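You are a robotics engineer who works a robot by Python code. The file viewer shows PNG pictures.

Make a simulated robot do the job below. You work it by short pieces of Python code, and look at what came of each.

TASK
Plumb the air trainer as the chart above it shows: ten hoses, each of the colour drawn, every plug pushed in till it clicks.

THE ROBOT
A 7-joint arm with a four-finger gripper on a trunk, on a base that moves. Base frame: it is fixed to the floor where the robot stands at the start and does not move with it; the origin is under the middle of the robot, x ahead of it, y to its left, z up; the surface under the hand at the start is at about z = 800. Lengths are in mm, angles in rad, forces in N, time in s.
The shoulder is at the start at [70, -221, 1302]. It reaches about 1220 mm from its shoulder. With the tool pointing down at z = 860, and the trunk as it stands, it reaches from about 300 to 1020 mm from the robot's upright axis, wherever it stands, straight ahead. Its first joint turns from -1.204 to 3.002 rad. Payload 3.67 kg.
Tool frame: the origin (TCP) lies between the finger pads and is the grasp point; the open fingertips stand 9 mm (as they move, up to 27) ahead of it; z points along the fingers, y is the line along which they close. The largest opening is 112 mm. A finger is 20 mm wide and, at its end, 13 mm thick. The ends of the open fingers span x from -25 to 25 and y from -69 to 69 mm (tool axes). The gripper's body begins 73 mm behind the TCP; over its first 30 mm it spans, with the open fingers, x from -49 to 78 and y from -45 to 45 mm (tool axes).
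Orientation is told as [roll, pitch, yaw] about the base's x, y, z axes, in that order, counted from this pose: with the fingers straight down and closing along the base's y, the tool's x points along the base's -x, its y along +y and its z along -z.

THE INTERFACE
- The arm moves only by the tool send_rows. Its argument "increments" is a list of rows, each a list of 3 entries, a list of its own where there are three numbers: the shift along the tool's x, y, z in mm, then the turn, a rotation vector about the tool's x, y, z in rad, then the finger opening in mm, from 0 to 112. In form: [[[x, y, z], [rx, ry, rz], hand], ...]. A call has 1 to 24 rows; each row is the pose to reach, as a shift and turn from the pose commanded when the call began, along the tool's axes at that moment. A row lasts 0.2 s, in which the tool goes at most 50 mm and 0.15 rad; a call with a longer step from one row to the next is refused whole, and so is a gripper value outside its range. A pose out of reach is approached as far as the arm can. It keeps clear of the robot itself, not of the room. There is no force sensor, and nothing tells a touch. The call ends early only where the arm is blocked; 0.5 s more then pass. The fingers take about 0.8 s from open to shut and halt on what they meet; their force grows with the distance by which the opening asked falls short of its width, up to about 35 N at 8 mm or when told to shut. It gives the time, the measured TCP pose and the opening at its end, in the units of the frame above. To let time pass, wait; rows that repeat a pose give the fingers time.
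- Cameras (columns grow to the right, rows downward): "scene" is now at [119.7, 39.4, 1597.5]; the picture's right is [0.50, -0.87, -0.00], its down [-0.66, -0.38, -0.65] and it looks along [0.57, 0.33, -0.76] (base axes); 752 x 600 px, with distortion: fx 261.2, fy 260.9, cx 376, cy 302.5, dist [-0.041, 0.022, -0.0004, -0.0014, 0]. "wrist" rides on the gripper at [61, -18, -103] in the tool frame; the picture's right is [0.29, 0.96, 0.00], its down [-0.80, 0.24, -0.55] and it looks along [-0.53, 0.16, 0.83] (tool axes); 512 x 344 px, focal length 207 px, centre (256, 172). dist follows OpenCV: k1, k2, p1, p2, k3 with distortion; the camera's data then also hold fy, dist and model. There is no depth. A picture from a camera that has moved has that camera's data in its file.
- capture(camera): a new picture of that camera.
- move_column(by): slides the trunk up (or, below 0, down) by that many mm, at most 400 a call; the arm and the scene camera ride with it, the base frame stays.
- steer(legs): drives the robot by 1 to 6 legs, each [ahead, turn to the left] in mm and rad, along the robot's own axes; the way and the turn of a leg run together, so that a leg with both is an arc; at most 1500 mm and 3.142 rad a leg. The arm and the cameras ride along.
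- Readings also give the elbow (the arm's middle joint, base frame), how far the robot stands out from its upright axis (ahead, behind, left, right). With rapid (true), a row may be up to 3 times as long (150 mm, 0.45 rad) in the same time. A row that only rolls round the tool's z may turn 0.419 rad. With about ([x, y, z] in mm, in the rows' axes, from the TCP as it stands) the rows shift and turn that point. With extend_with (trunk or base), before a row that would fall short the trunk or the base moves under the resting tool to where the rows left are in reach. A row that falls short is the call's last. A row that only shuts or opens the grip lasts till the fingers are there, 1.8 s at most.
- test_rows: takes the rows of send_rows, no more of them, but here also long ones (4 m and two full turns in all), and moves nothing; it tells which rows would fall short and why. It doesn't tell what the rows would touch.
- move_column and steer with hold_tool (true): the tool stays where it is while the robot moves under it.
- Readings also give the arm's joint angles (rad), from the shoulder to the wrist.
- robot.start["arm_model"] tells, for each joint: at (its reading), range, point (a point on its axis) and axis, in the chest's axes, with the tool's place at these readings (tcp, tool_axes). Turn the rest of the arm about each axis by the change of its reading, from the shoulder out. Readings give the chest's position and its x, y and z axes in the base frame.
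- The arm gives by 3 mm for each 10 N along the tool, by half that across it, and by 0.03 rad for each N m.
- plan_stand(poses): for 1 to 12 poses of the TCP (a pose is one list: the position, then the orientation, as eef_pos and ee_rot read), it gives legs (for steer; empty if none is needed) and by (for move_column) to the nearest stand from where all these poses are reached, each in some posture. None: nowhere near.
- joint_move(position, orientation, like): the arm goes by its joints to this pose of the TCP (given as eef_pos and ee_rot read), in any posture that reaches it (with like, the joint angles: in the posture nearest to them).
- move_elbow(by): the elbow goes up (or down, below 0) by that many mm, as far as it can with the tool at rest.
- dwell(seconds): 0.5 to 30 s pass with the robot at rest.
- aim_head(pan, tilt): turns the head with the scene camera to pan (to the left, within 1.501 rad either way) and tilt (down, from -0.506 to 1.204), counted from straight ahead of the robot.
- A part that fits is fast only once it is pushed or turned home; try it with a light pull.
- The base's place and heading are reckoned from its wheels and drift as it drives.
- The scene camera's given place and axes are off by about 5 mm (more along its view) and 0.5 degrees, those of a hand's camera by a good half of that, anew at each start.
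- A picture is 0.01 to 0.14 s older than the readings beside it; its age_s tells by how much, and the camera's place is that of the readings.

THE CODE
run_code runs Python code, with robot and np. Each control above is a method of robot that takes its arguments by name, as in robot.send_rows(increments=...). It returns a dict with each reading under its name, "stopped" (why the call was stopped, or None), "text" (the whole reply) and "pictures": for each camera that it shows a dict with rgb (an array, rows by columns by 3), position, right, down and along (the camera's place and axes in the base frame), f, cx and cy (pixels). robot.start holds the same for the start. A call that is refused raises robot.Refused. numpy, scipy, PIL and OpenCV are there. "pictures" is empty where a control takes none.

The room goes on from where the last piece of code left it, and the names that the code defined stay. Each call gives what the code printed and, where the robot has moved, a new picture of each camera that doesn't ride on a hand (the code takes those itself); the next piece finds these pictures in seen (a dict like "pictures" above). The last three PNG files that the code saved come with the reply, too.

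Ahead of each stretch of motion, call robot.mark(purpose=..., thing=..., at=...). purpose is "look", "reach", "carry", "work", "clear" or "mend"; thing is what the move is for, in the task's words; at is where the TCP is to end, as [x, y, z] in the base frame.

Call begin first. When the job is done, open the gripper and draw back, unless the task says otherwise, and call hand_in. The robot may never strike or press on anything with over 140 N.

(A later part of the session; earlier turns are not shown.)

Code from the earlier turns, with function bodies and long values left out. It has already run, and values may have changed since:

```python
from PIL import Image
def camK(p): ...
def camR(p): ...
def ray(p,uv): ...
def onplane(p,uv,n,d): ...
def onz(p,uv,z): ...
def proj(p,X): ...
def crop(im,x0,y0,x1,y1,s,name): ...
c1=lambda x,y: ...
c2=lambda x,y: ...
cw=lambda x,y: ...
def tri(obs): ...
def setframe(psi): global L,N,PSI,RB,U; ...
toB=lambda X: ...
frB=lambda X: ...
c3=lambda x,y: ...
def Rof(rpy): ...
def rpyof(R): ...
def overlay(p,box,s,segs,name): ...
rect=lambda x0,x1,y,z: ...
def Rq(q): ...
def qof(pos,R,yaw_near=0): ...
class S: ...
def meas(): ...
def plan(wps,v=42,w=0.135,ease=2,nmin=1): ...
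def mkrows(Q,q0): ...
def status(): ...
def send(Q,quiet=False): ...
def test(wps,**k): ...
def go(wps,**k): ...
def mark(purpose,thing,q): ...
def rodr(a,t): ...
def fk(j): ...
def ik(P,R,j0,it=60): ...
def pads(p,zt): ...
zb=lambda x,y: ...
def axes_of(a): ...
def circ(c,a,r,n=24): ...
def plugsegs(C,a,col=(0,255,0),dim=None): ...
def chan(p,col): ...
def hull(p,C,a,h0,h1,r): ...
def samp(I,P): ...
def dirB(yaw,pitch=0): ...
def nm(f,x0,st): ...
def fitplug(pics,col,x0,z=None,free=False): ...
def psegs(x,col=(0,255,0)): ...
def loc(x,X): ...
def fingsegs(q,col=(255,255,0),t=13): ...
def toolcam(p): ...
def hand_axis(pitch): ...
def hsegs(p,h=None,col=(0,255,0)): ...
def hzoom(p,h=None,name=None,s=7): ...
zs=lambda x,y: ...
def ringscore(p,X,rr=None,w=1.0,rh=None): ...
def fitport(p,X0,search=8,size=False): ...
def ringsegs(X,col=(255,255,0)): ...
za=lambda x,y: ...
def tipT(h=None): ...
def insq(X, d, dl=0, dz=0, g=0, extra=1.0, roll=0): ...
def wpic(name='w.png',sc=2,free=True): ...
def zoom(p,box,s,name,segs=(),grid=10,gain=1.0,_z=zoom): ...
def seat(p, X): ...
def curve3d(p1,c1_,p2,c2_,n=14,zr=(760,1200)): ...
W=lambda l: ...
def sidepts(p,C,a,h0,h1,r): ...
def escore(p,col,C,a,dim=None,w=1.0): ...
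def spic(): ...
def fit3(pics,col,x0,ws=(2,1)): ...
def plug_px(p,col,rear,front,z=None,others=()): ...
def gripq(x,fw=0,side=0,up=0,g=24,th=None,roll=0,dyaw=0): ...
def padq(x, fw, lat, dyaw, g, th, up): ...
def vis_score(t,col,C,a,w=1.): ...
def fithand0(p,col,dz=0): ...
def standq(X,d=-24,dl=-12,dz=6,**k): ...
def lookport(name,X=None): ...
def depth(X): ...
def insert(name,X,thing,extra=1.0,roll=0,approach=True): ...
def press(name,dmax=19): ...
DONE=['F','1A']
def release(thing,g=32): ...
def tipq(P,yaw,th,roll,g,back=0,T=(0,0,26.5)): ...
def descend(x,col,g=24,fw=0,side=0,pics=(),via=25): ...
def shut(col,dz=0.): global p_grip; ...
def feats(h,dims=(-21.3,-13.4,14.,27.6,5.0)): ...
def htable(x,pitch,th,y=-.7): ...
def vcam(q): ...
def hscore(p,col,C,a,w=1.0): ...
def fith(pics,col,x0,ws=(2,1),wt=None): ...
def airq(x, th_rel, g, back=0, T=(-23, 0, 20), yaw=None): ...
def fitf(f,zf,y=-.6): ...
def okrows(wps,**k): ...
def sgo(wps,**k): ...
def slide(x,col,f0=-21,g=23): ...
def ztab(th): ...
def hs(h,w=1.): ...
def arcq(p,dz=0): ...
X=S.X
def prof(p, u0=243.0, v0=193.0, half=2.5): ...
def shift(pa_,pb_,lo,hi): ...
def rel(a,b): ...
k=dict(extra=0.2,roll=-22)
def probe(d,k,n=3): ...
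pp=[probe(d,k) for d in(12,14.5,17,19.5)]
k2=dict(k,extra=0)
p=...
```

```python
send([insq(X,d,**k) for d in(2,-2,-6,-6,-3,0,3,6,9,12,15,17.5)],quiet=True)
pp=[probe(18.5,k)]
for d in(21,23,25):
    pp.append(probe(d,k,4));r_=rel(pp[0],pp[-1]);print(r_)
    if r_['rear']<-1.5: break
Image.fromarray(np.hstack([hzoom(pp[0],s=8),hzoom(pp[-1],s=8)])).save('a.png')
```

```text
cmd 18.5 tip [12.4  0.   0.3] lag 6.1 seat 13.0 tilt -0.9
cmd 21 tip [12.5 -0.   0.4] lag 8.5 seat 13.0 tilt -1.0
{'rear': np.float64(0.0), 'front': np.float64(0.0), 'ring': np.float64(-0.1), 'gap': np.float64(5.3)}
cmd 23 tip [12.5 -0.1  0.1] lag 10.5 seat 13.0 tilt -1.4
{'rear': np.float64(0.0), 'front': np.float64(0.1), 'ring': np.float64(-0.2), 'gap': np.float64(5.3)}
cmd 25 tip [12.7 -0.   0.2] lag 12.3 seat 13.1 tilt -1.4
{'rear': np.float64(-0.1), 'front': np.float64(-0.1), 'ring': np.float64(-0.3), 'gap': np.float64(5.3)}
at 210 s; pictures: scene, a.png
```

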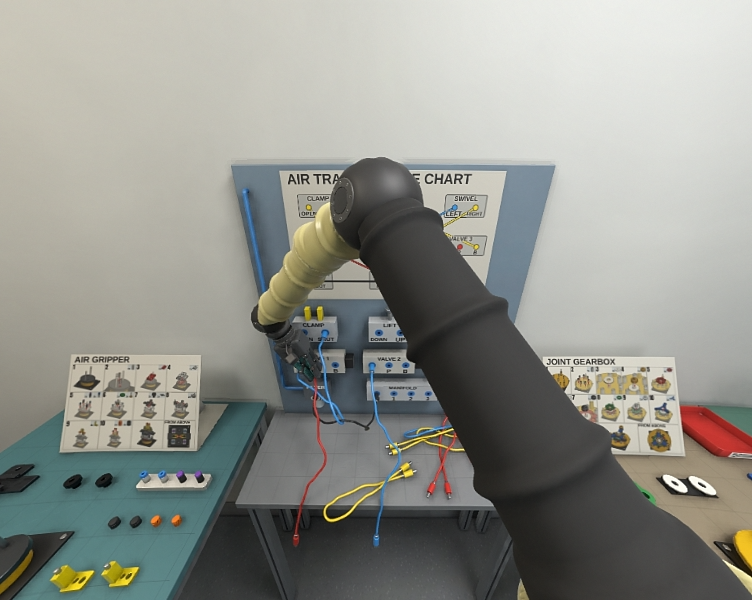

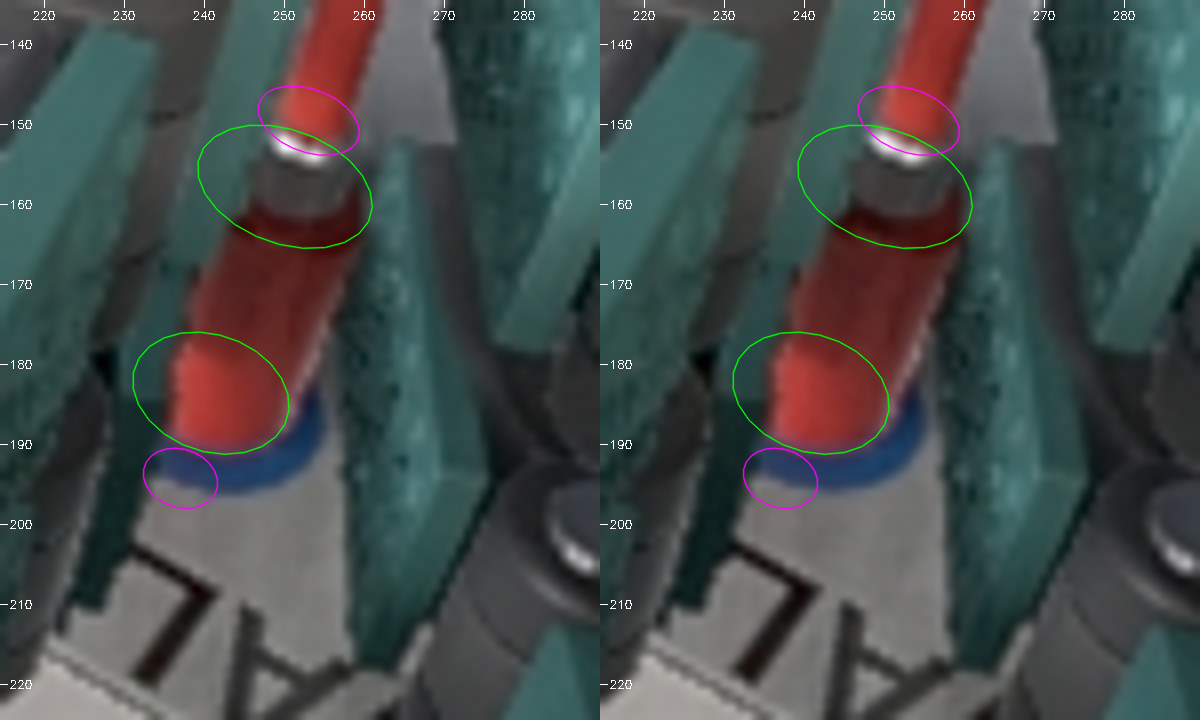

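```python
send([insq(X,d,**k2) for d in(20,15,12)],quiet=True)
for d in(10,8.8,7.6,6.4):
    p=probe(d,k2);r_=rel(pp[0],p);print(r_)
    if r_['ring']-r_['front']>0.9: break
```

```text
cmd 10 tip [14.2  0.3 -0. ] lag -4.2 seat 12.9 tilt 0.4
{'rear': np.float64(-0.1), 'front': np.float64(-0.1), 'ring': np.float64(0.2), 'gap': np.float64(5.3)}
cmd 8.8 tip [13.7  0.3  0. ] lag -4.9 seat 12.2 tilt 0.6
{'rear': np.float64(-0.1), 'front': np.float64(-0.1), 'ring': np.float64(0.8), 'gap': np.float64(5.3)}
cmd 7.6 tip [11.7 -0.4  0.2] lag -4.1 seat 12.1 tilt 0.2
{'rear': np.float64(-0.1), 'front': np.float64(-0.1), 'ring': np.float64(0.8), 'gap': np.float64(5.3)}
cmd 6.4 tip [12.5  1.5 -1. ] lag -6.1 seat 11.3 tilt 0.3
{'rear': np.float64(-0.1), 'front': np.float64(-0.1), 'ring': np.float64(1.4), 'gap': np.float64(5.3)}
at 214 s; pictures: scene
```

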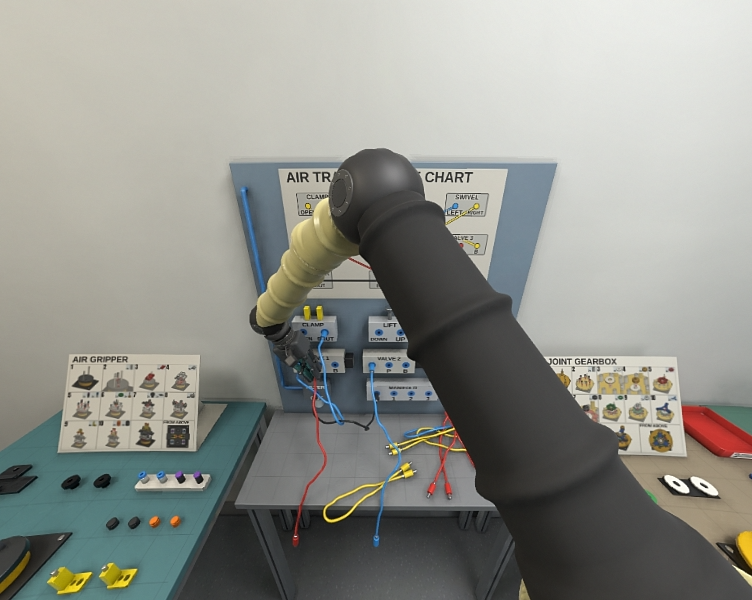

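```python
send([insq(X,d,**k) for d in(3,-1,-5,-7,-5,-1,3,7,11,15,18,20,20,20,16,13)],quiet=True)
p_a=wpic(None,free=False);print(depth(X).round(1),seat(p_a,X))
send([insq(X,12.8,g=24,**k)],quiet=True);p_b=wpic(None,free=False)
send([insq(X,12.8,g=0,**k)],quiet=True);p_c=wpic(None,free=False);print(S.r['finger_gap'],rel(p_a,p_c))
Image.fromarray(np.hstack([zoom(p,(222,140,274,210),9,None,gain=1.4) for p in (p_a,p_b,p_c)])).save('a.png')
for d in(9.5,7.5,5.5):
    p=probe(d,k);r_=rel(p_c,p);print(r_)
    if r_['ring']-r_['front']>0.9: break
```

```text
[12.1  0.1 -1.2] (np.float64(13.0), np.float64(33.9))
15.7 {'rear': np.float64(1.1), 'front': np.float64(1.0), 'ring': np.float64(1.0), 'gap': np.float64(5.4)}
cmd 9.5 tip [12.6  0.5 -2.1] lag -3.1 seat 11.6 tilt 0.0
{'rear': np.float64(0.0), 'front': np.float64(-0.1), 'ring': np.float64(0.0), 'gap': np.float64(5.3)}
cmd 7.5 tip [12.9 -1.3 -0.7] lag -5.4 seat 10.8 tilt 0.0
{'rear': np.float64(0.1), 'front': np.float64(-0.2), 'ring': np.float64(0.8), 'gap': np.float64(5.3)}
at 220 s; pictures: scene, a.png
```

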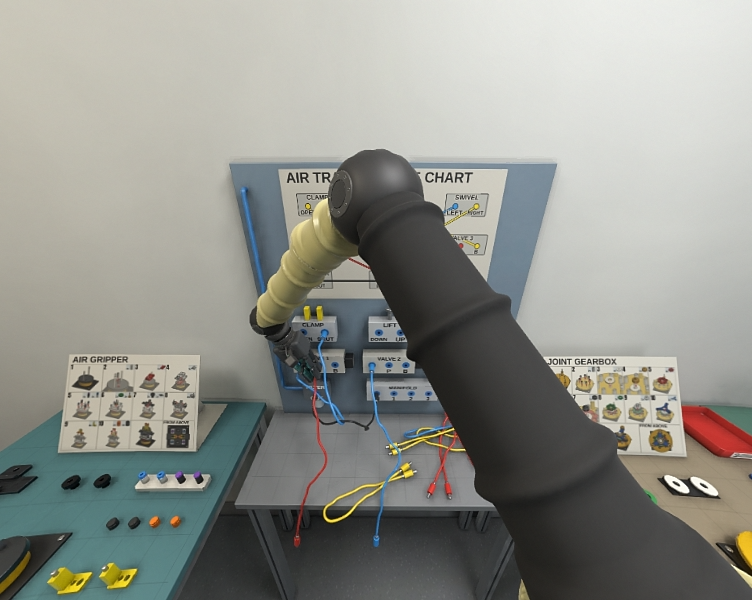

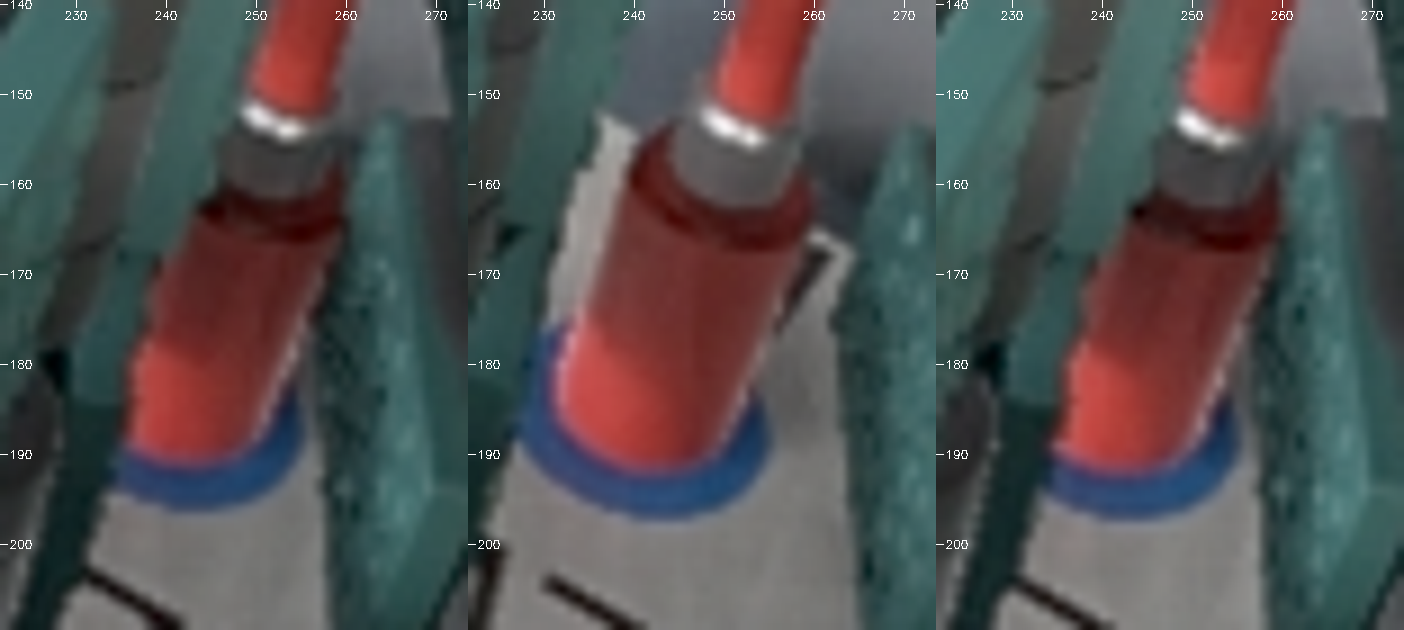

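```python
def press(name,dmax=19.5):
    X,k=S.X,S.k
    send([insq(X,d,**k) for d in(6.5,10,13.5,16.5,dmax,dmax,dmax)],quiet=True);e1=depth(X);p1=wpic(None,free=False);r1=rel(p1,p1)
    print('pressed: tip at',e1.round(1),'seat',seat(p1,X)[0],'gap px',r1['gap'],'tilt err',round((meas()-S.q)[4],1))
    for _ in range(2):
      if dmax-e1[0]<5.8 or r1['gap']>5.9:
        dmax+=2.5;send([insq(X,d,**k) for d in(dmax,dmax,dmax)],quiet=True);e0=e1;e1=depth(X);p2=wpic(None,free=False);r_=rel(p1,p2);p1=p2;r1=rel(p1,p1)
        print('more: tip at',e1.round(1),'moved px',round(r_['ring']-r_['front'],1),'gap px',r1['gap'])
        if abs(r_['ring']-r_['front'])<.35: e1=(e0+e1)/2;break
    k2=dict(k);dp=e1[0]-1.9
    send([insq(X,e1[0]+3,**k2),insq(X,e1[0],**k2),insq(X,dp,**k2),insq(X,dp,**k2),insq(X,dp,**k2)],quiet=True);e2=depth(X);p2=wpic(None,free=False);r_=rel(p1,p2);mv=r_['ring']-r_['front']
    print('pulled to',round(dp,1),': tip at',e2.round(1),'moved px',round(mv,1),'in hand px',r_['rear'])
    Image.fromarray(np.hstack([hzoom(p1,s=8),hzoom(p2,s=8)])).save('a.png')
    S.seated=(e1+e2)/2;S.k2=k2;ok=mv<0.55
    print('HOLDS' if ok else 'MOVED','port est',(X+S.seated-[12.5,0,0]).round(1));return ok
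S.hand=S.hand+[-.5,0,-.5,0]
send([insq(X,d,**k) for d in(4,0,-4,-7,-5,-1,3)],quiet=True)
press('1P')
```

```text
pressed: tip at [12.4  0.6 -0.2] seat 13.8 gap px 4.6 tilt err -0.8
pulled to 10.5 : tip at [13.4  1.9 -1.1] moved px 0.4 in hand px 0.0
HOLDS port est [ 819.9  216.5 1074.5]
at 225 s; pictures: scene, a.png
```

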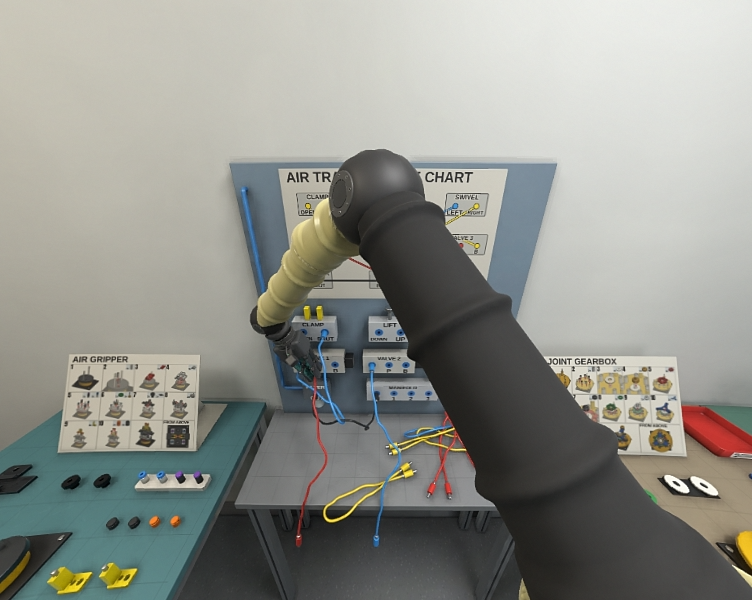

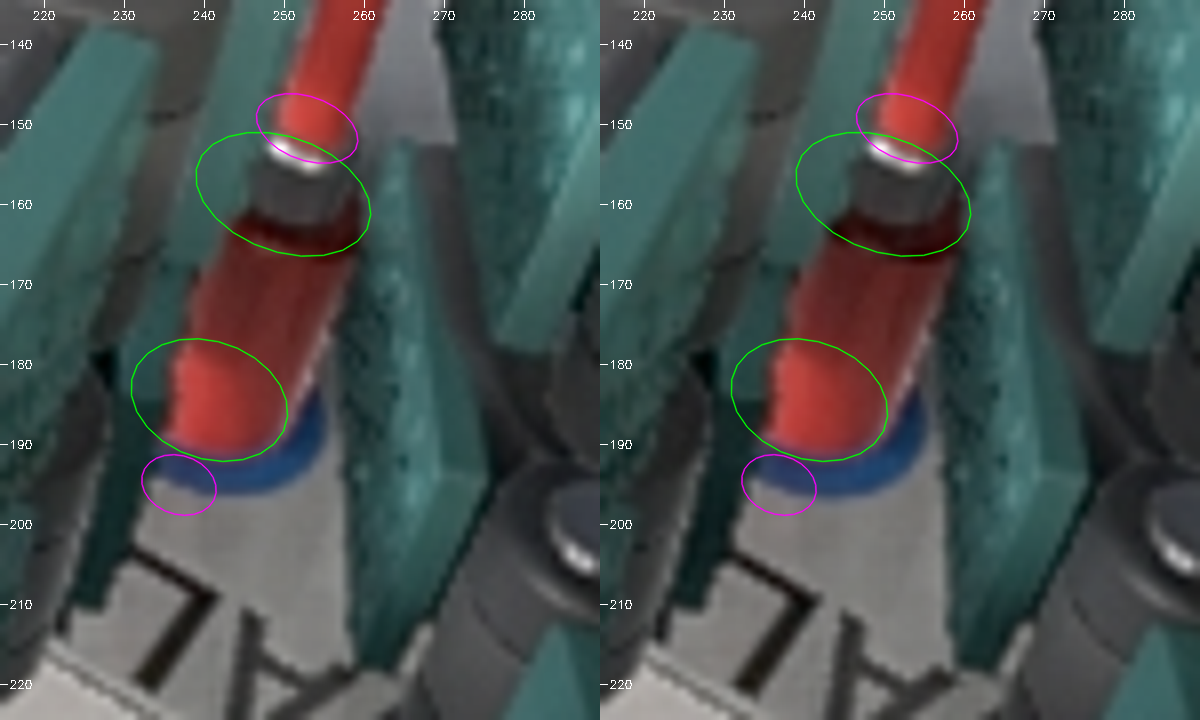

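```python
DONE.append('1P')
ps=spic()
ya=plug_px(ps,'y',(401.5,469),(408,464.5));yb=plug_px(ps,'y',(404,474.5),(412,472))
def release(thing,g=30):
    e=S.seated;q=insq(S.X,e[0],np.clip(e[1],-.7,.7),np.clip(e[2],-.7,.7),g=g,**S.k2)
    mark('clear',thing,q+[-30,0,35,0,0,0,0])
    send([np.r_[q[:6],6],q],quiet=True);return q
def upq(q,up=20,back=10): return np.r_[q[:3]-toB(Rq(q)[:,2])*up-[back,0,0],q[3:]]
q=release('red hose plug at VALVE 1 P',g=28)
mark('reach','left yellow hose plug',(630,-55,830))
sgo([upq(q),(700,238,1140,0,9,-18,28),(590,190,1150,-8,6,-5,28),(560,10,1110,-30,4,0,26),(600,-85,985,-55,4,8,24)])
pb=wpic('w.png');ps=spic()
zoom(ps,(340,420,440,520),8,'a.png',gain=1.3);
```

```text
plug [656.3 -67.5 808.  -55.2   0. ] score 69.3
plug [635.2 -77.2 808.  -72.6   0. ] score 72.5
t 229.9 meas [600.1 -84.8 984.4 -55.2   3.8   8.1] err [ 0.1  0.2 -0.6 -0.2 -0.2  0.1] gap 24.4 J [ 2.44 -0.02 -0.04  2.33 -0.55  0.04  1.76] elb [ 470.  -97. 1677.]
at 230 s; pictures: scene, w.png, a.png
```

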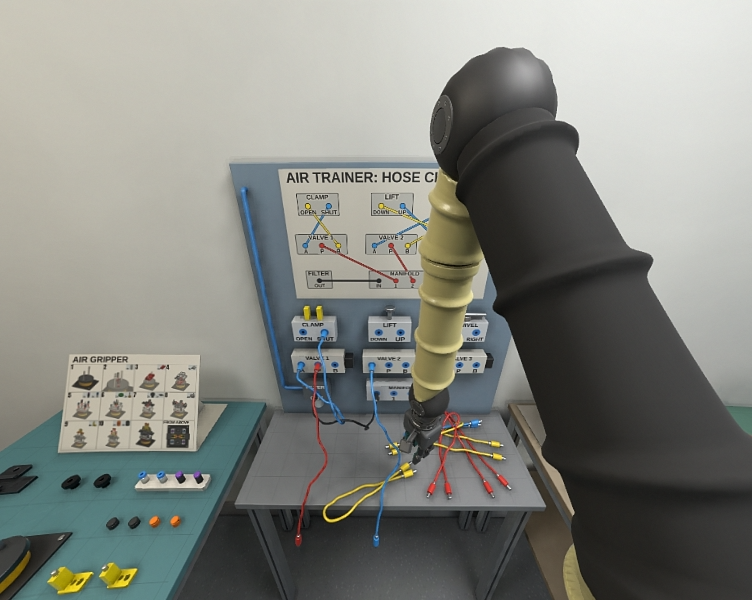

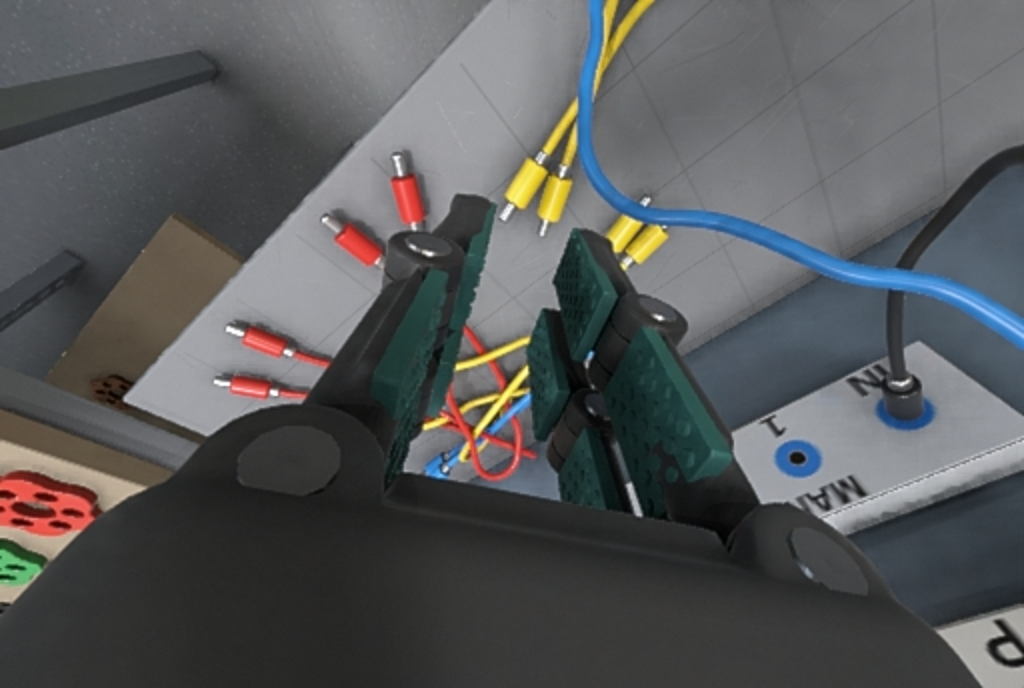

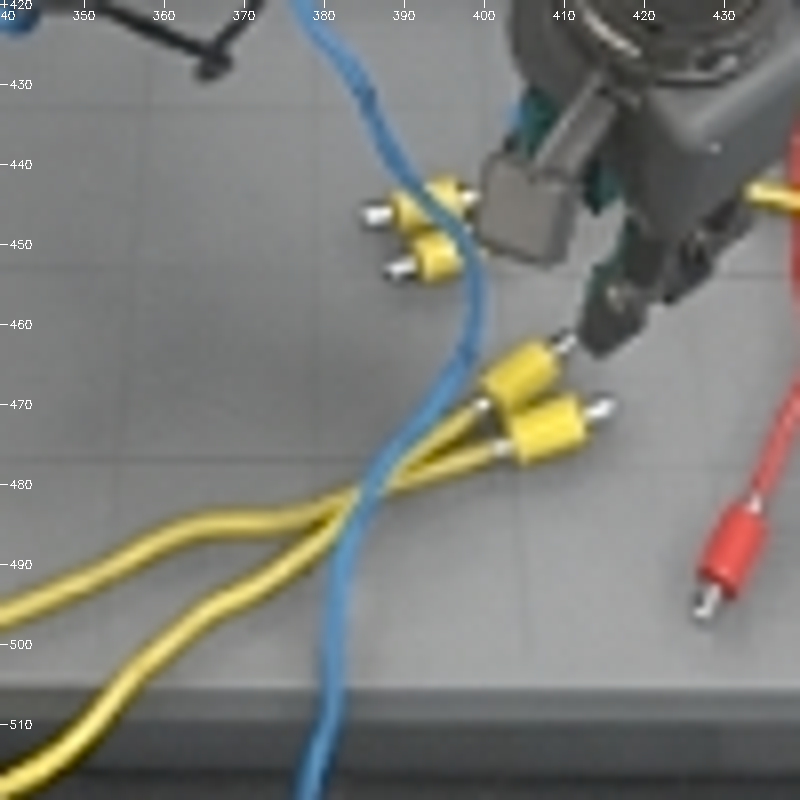

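```python
import inspect
pb=wpic('w.png',sc=3);ps=spic()
Image.fromarray(ps['rgb']).resize((1504,1200),Image.BICUBIC).save('s.png')
```

```text
at 230 s; pictures: w.png, s.png
```

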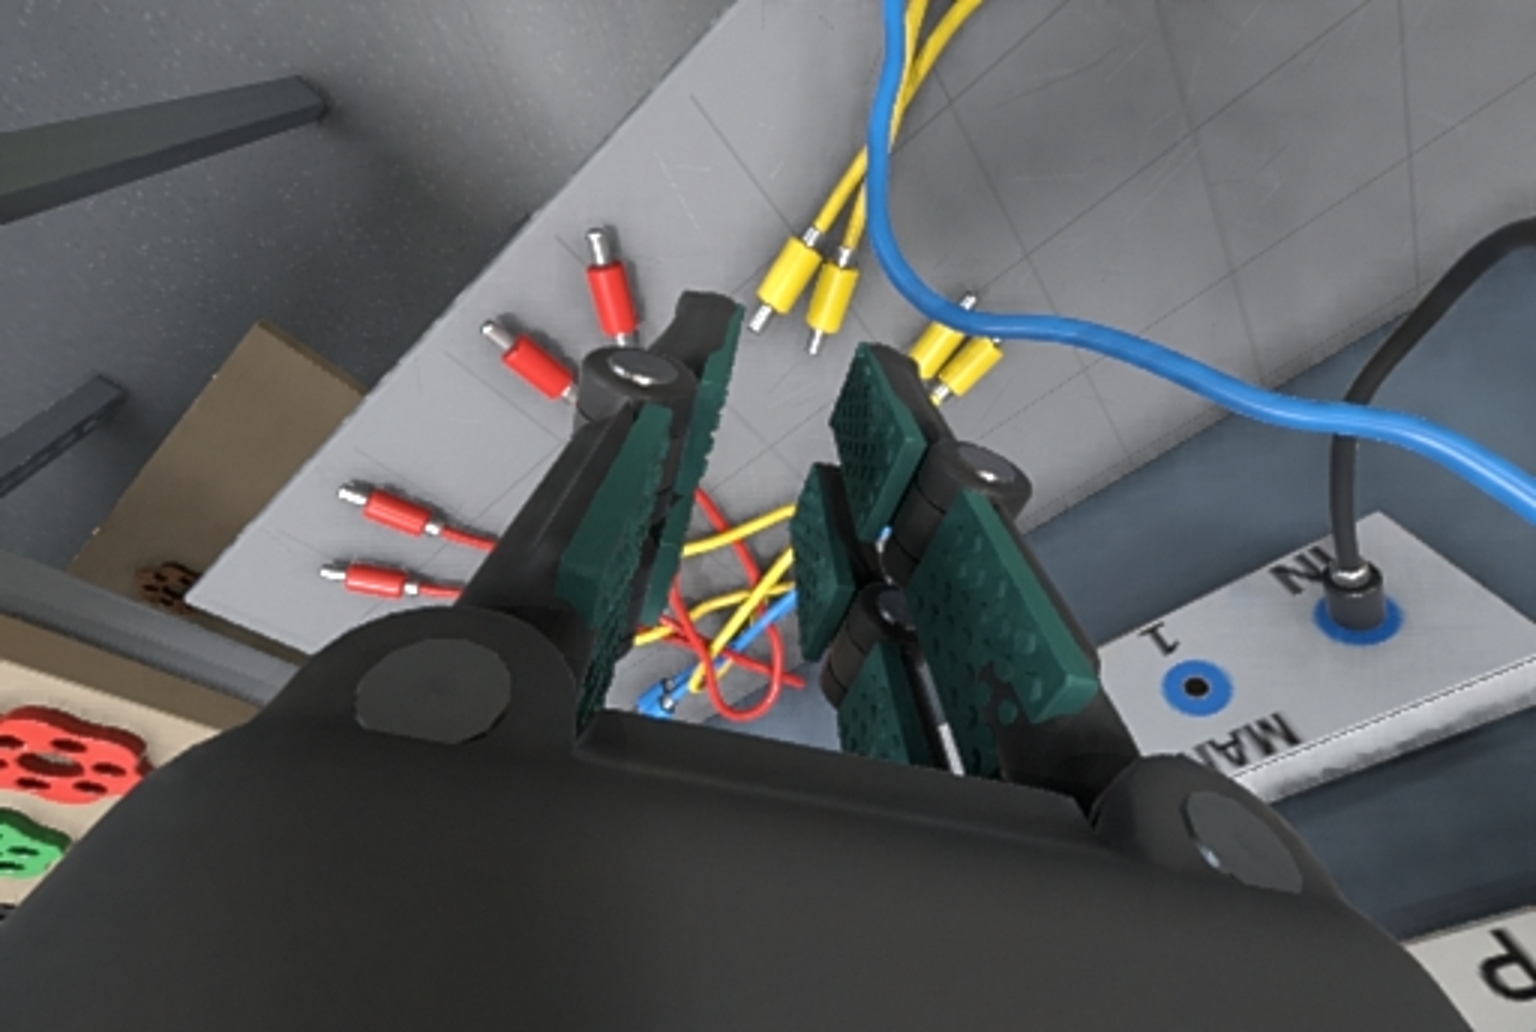

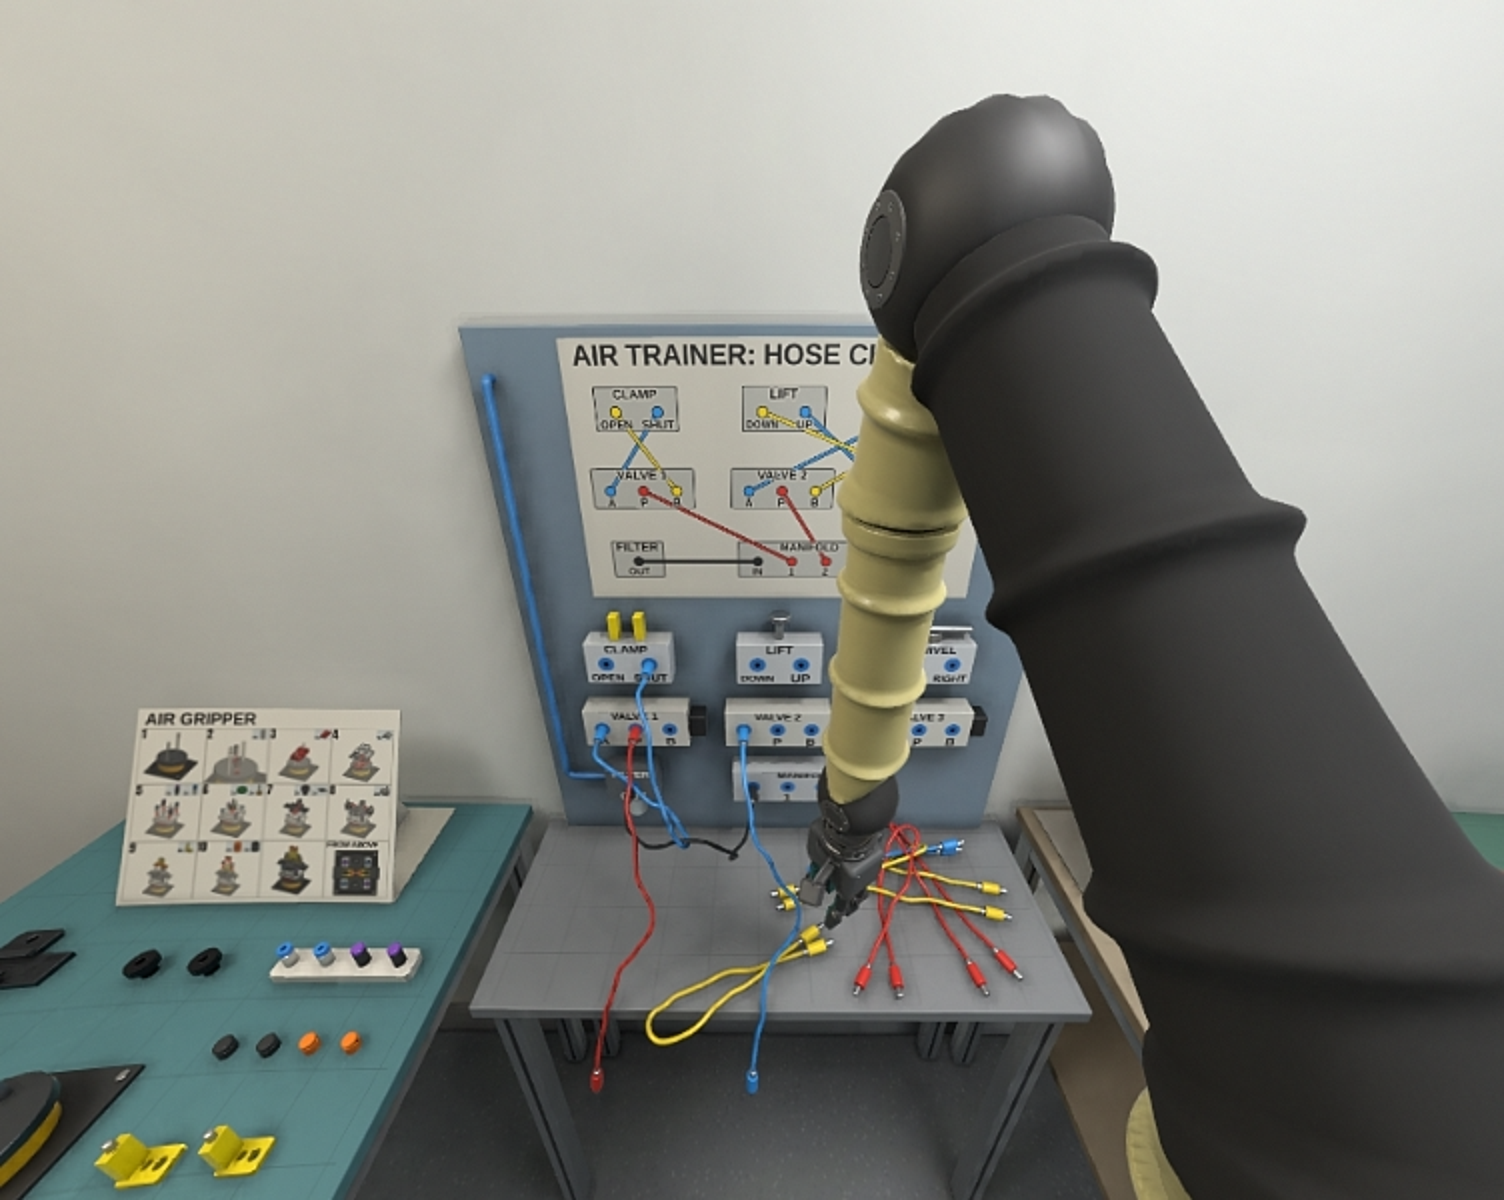

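```python
c3=lambda x,y:((x+.5)/3-.5,(y+.5)/3-.5)
yb=plug_px(pb,'y',c3(805,245),c3(770,305));ya=plug_px(pb,'y',c3(840,268),c3(822,325))
yb3=fit3([pb,ps],'y',yb);ya3=fit3([pb,ps],'y',ya)
zoom(pb,(235,0,345,130),8,'a.png',psegs(ya)+psegs(yb),gain=1.1);
```

```text
plug [631.6 -72.4 808.  -71.    0. ] score 87.8
plug [651.5 -63.2 808.  -55.5   0. ] score 83.9
plug3 [630.2 -73.6 813.5 -74.   10.7] 71.1
plug3 [650.1 -64.  813.5 -56.8   7. ] 63.6
at 230 s; pictures: a.png
```

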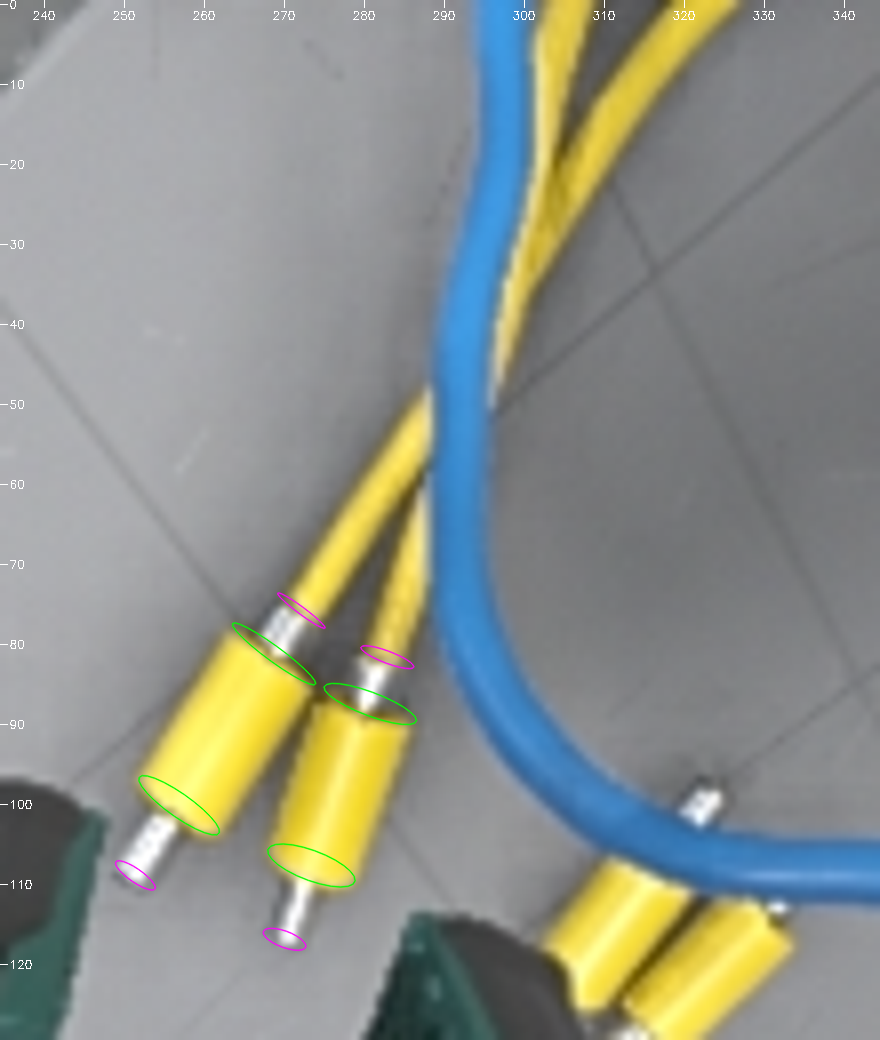

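```python
cB_w=[c3(*a) for a in [(893,5),(888,80),(877,170),(885,255),(930,303),(1000,325),(1100,335),(1200,380),(1280,408),(1400,425),(1480,468),(1530,500)]]
zoom(ps,(320,355,430,555),6,'a.png',gain=1.2)
cB_s=[cw(*a) for a in [(744,740),(748,790),(752,830),(770,862),(790,893),(799,920),(790,943),(772,962),(762,1000),(757,1040),(753,1070)]]
C=curve3d(pb,cB_w,ps,cB_s,n=16,zr=(790,1100));print(C.round(1))
```

```text
[[ 569.9   -5.   880.5    0. ]
 [ 583.5  -10.5  868.     0. ]
 [ 599.7  -18.4  852.     0. ]
 [ 630.8  -26.2  806.     0. ]
 [ 591.9  -42.1  951.     0. ]
 [ 607.3  -39.4  950.     0. ]
 [ 609.3  -33.   967.5    0.2]
 [ 604.4  -27.6  987.5    0.1]
 [ 604.9  -23.1  998.     0.1]
 [ 618.1  -16.5  996.     0. ]
 [ 630.5   -9.6  996.     0.1]
 [ 635.9   -4.2 1001.     0.1]
 [ 631.4   -1.9 1011.     0. ]
 [ 636.9    3.  1014.5    0.1]
 [ 654.    11.5 1013.     0.1]
 [ 669.1   18.7 1014.     0.1]]
at 230 s; pictures: a.png
```

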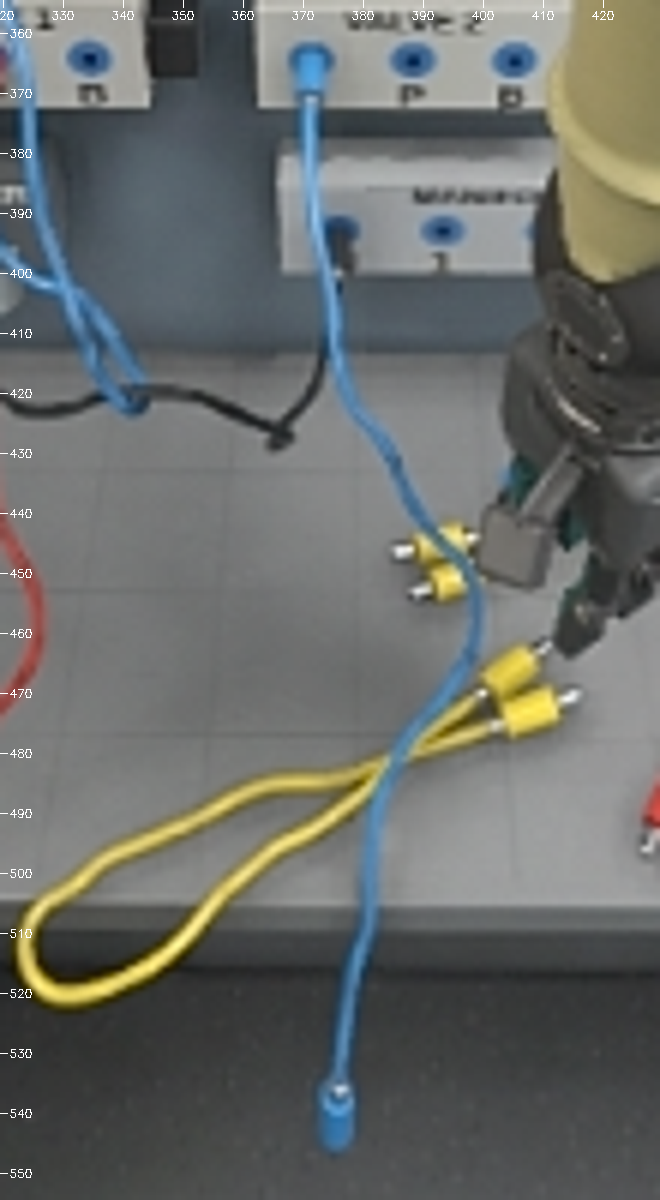

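```python
x=ya.copy()
mark('reach','yellow hose plug',gripq(x))
q1=gripq(x,fw=68,up=22,g=18);print(q1.round(1))
sgo([(655,-132,935,-55,6,3,22),(686,-126,872,-55.5,7,0,18),q1],v=38)
p1=wpic('w.png',sc=3)
```

```text
[674.3 -96.3 851.3 -55.5   7.    0.   18. ]
t 231.9 meas [672.9 -95.1 851.9 -55.3   6.9  -0.2] err [-1.4  1.2  0.6  0.2 -0.1 -0.2] gap 17.9 J [ 2.12 -0.04 -0.06  2.02 -0.5  -0.08  1.72] elb [ 565.  -63. 1546.]
at 232 s; pictures: scene, w.png
```

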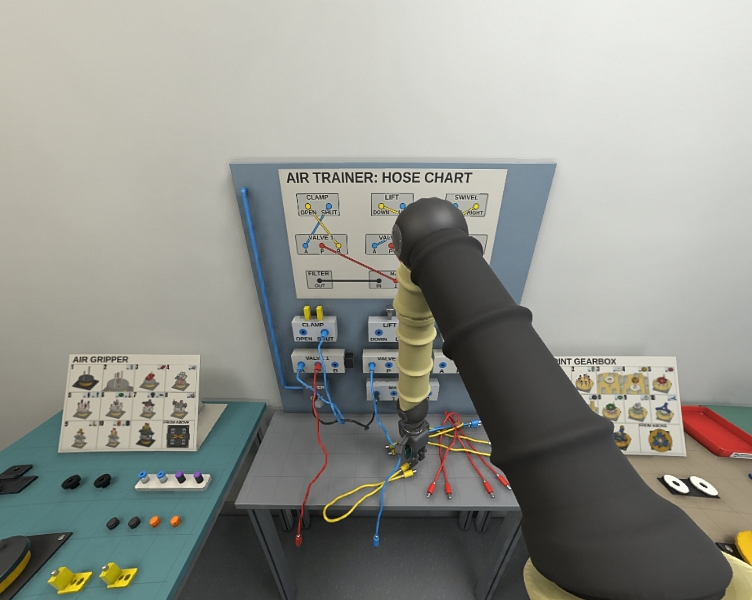

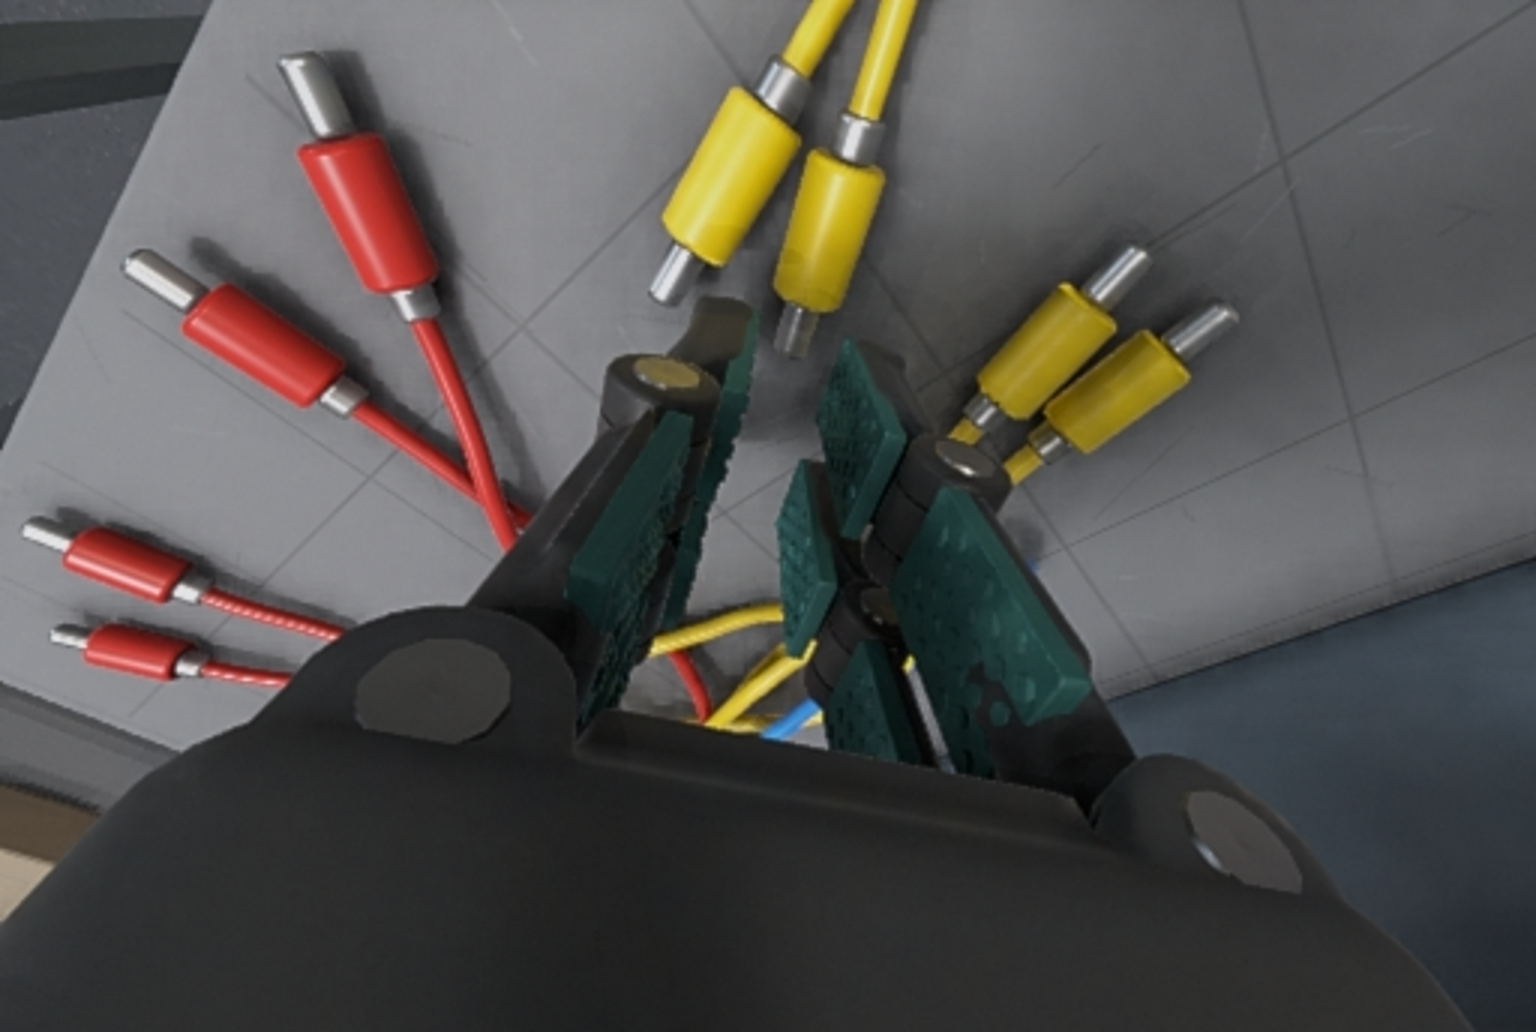

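```python
yb=fitplug([p1],'y',yb[[0,1,3]]);ya=fitplug([p1],'y',ya[[0,1,3]])
yb3=fit3([pb,p1],'y',yb);ya3=fit3([pb,p1],'y',ya)
r2a=plug_px(p1,'r',c3(400,280),c3(340,145));r2b=plug_px(p1,'r',c3(325,380),c3(205,310))
y2b=plug_px(p1,'y',c3(1005,395),c3(1085,305));y2a=plug_px(p1,'y',c3(1070,425),c3(1160,355))
for d in (-14,14,28): print(d,loc(ya,frB(yb[:3])+dirB(yb[3])*d).round(1))
zoom(p1,(200,0,320,140),8,'a.png',psegs(ya)+psegs(yb)+fingsegs(gripq(ya,fw=67,g=16),(255,0,255)),gain=1.1);
```

```text
plug [631.8 -73.9 808.  -73.6   0. ] score 72.5
plug [651.8 -64.8 808.  -54.1   0. ] score 64.0
plug3 [632.  -74.6 808.2 -73.8  10.2] 79.0
plug3 [652.5 -64.9 806.3 -54.6   4.1] 69.9
plug [ 589.7 -138.   808.   146.5    0. ] score 57.3
plug [ 590.1 -187.9  808.  -175.7    0. ] score 61.0
plug [705.3 -40.3 808.  109.4   0. ] score 51.0
plug [725.9 -31.4 808.  103.4   0. ] score 48.3
-14 [-17.6 -16.9   0. ]
14 [  8.8 -26.3   0. ]
28 [ 22.  -30.9   0. ]
at 232 s; pictures: a.png
```

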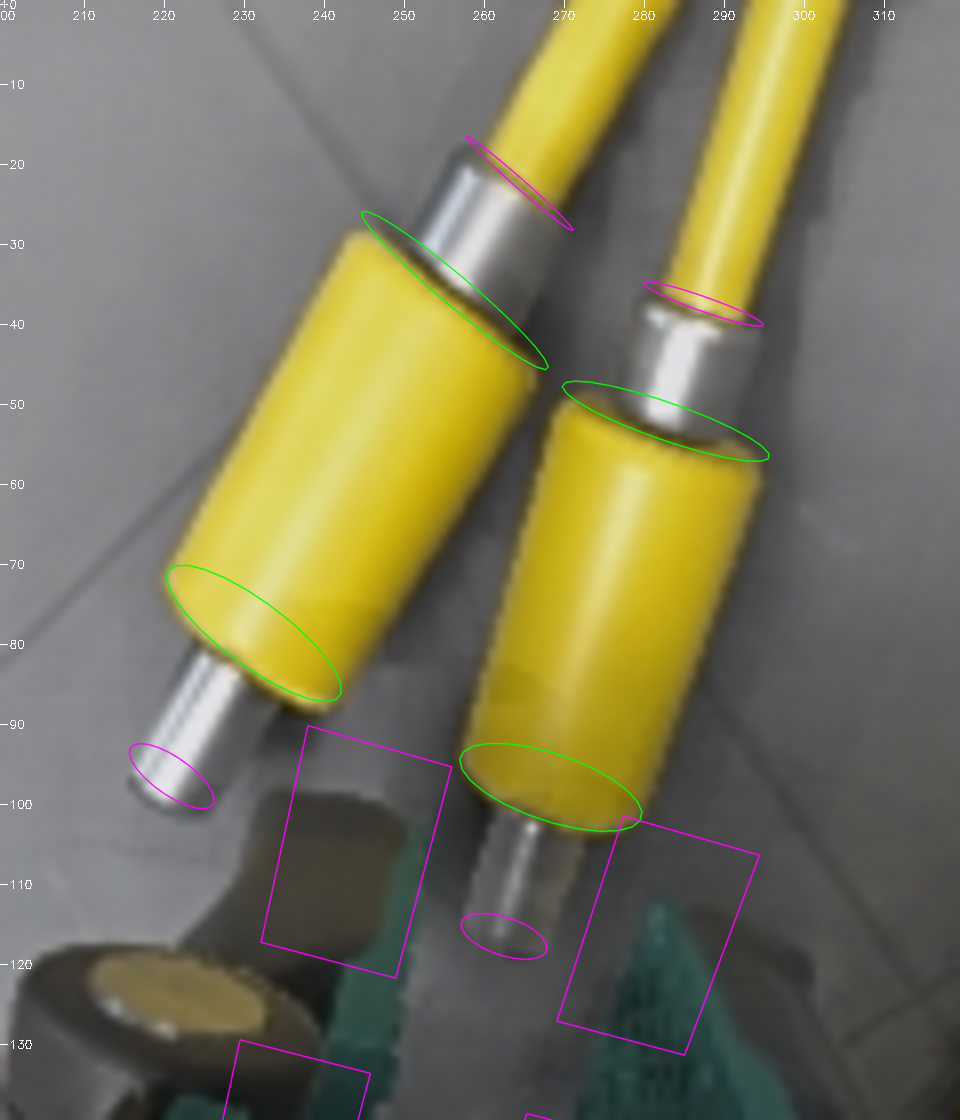

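```python
x=yb.copy();x[:2]=(yb[:2]+yb3[:2])/2
mark('reach','yellow hose plug',gripq(x))
Q=list(plan([gripq(x,fw=68,up=14,g=16),gripq(x,fw=67,up=1,g=16)],v=20,ease=1))+[gripq(x,fw=66,up=.3,g=16),gripq(x,fw=65,up=.3,g=30),gripq(x,fw=64,up=.3,g=42),gripq(x,fw=63,up=.3,g=42)]
send(Q)
p2=wpic('w.png',sc=2,free=False)
yb=fitplug([p2],'y',x[[0,1,3]]);
```

```text
t 233.8 meas [ 641.7 -108.4  829.5  -73.6    6.9   -0.2] err [-0.1 -0.4 -0.1  0.  -0.1 -0.2] gap 42.5 J [ 2.09 -0.07 -0.09  2.06 -0.32 -0.04  1.87] elb [ 569.  -46. 1527.] 
plug [632.3 -72.2 808.  -72.9   0. ] score 58.4
at 234 s; pictures: scene, w.png
```

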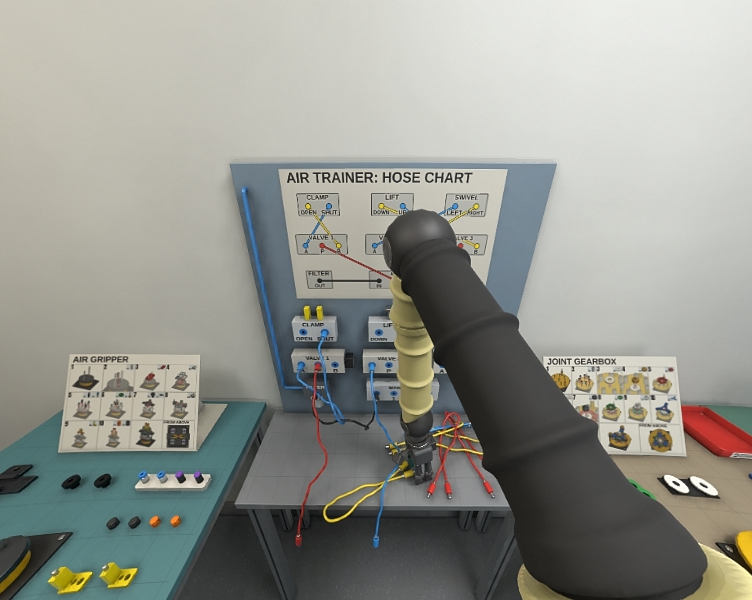

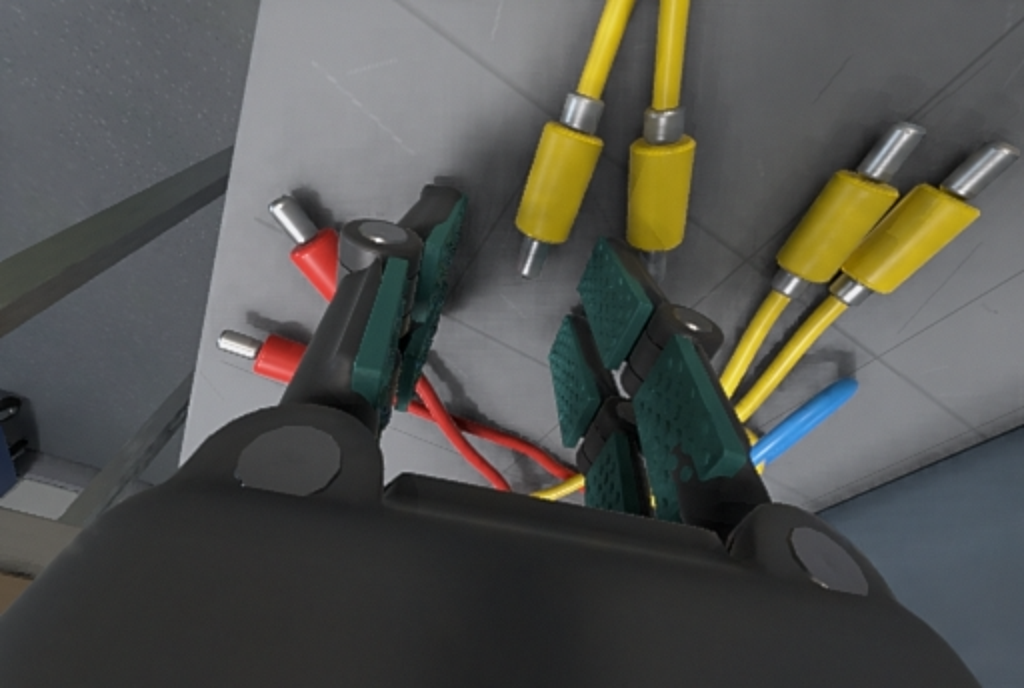

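```python
ya=plug_px(p2,'y',cw(662,145),cw(655,235))
yb3=fit3([pb,p1,p2],'y',yb3)
print(p2['q'].round(1))
for d in (-14,14,28): print(d,loc(yb3,frB(ya[:3])+dirB(ya[3])*d).round(1))
zoom(p2,(240,30,370,160),8,'a.png',psegs(ya)+psegs(yb3)+fingsegs(np.r_[p2['q'][:6],42],(255,0,255))+fingsegs(gripq(yb3,fw=50,g=20),(0,255,255)),gain=1.3);
```

```text
plug [657.2 -59.1 808.  -48.9   0. ] score 50.9
plug3 [632.2 -74.1 807.8 -74.5  11.7] 66.0
[ 641.6 -108.2  830.2  -73.6    7.    -0.2]
-14 [-20.5  22.    0.2]
14 [ 4.8 34.1  0.2]
28 [17.4 40.1  0.2]
at 234 s; pictures: a.png
```

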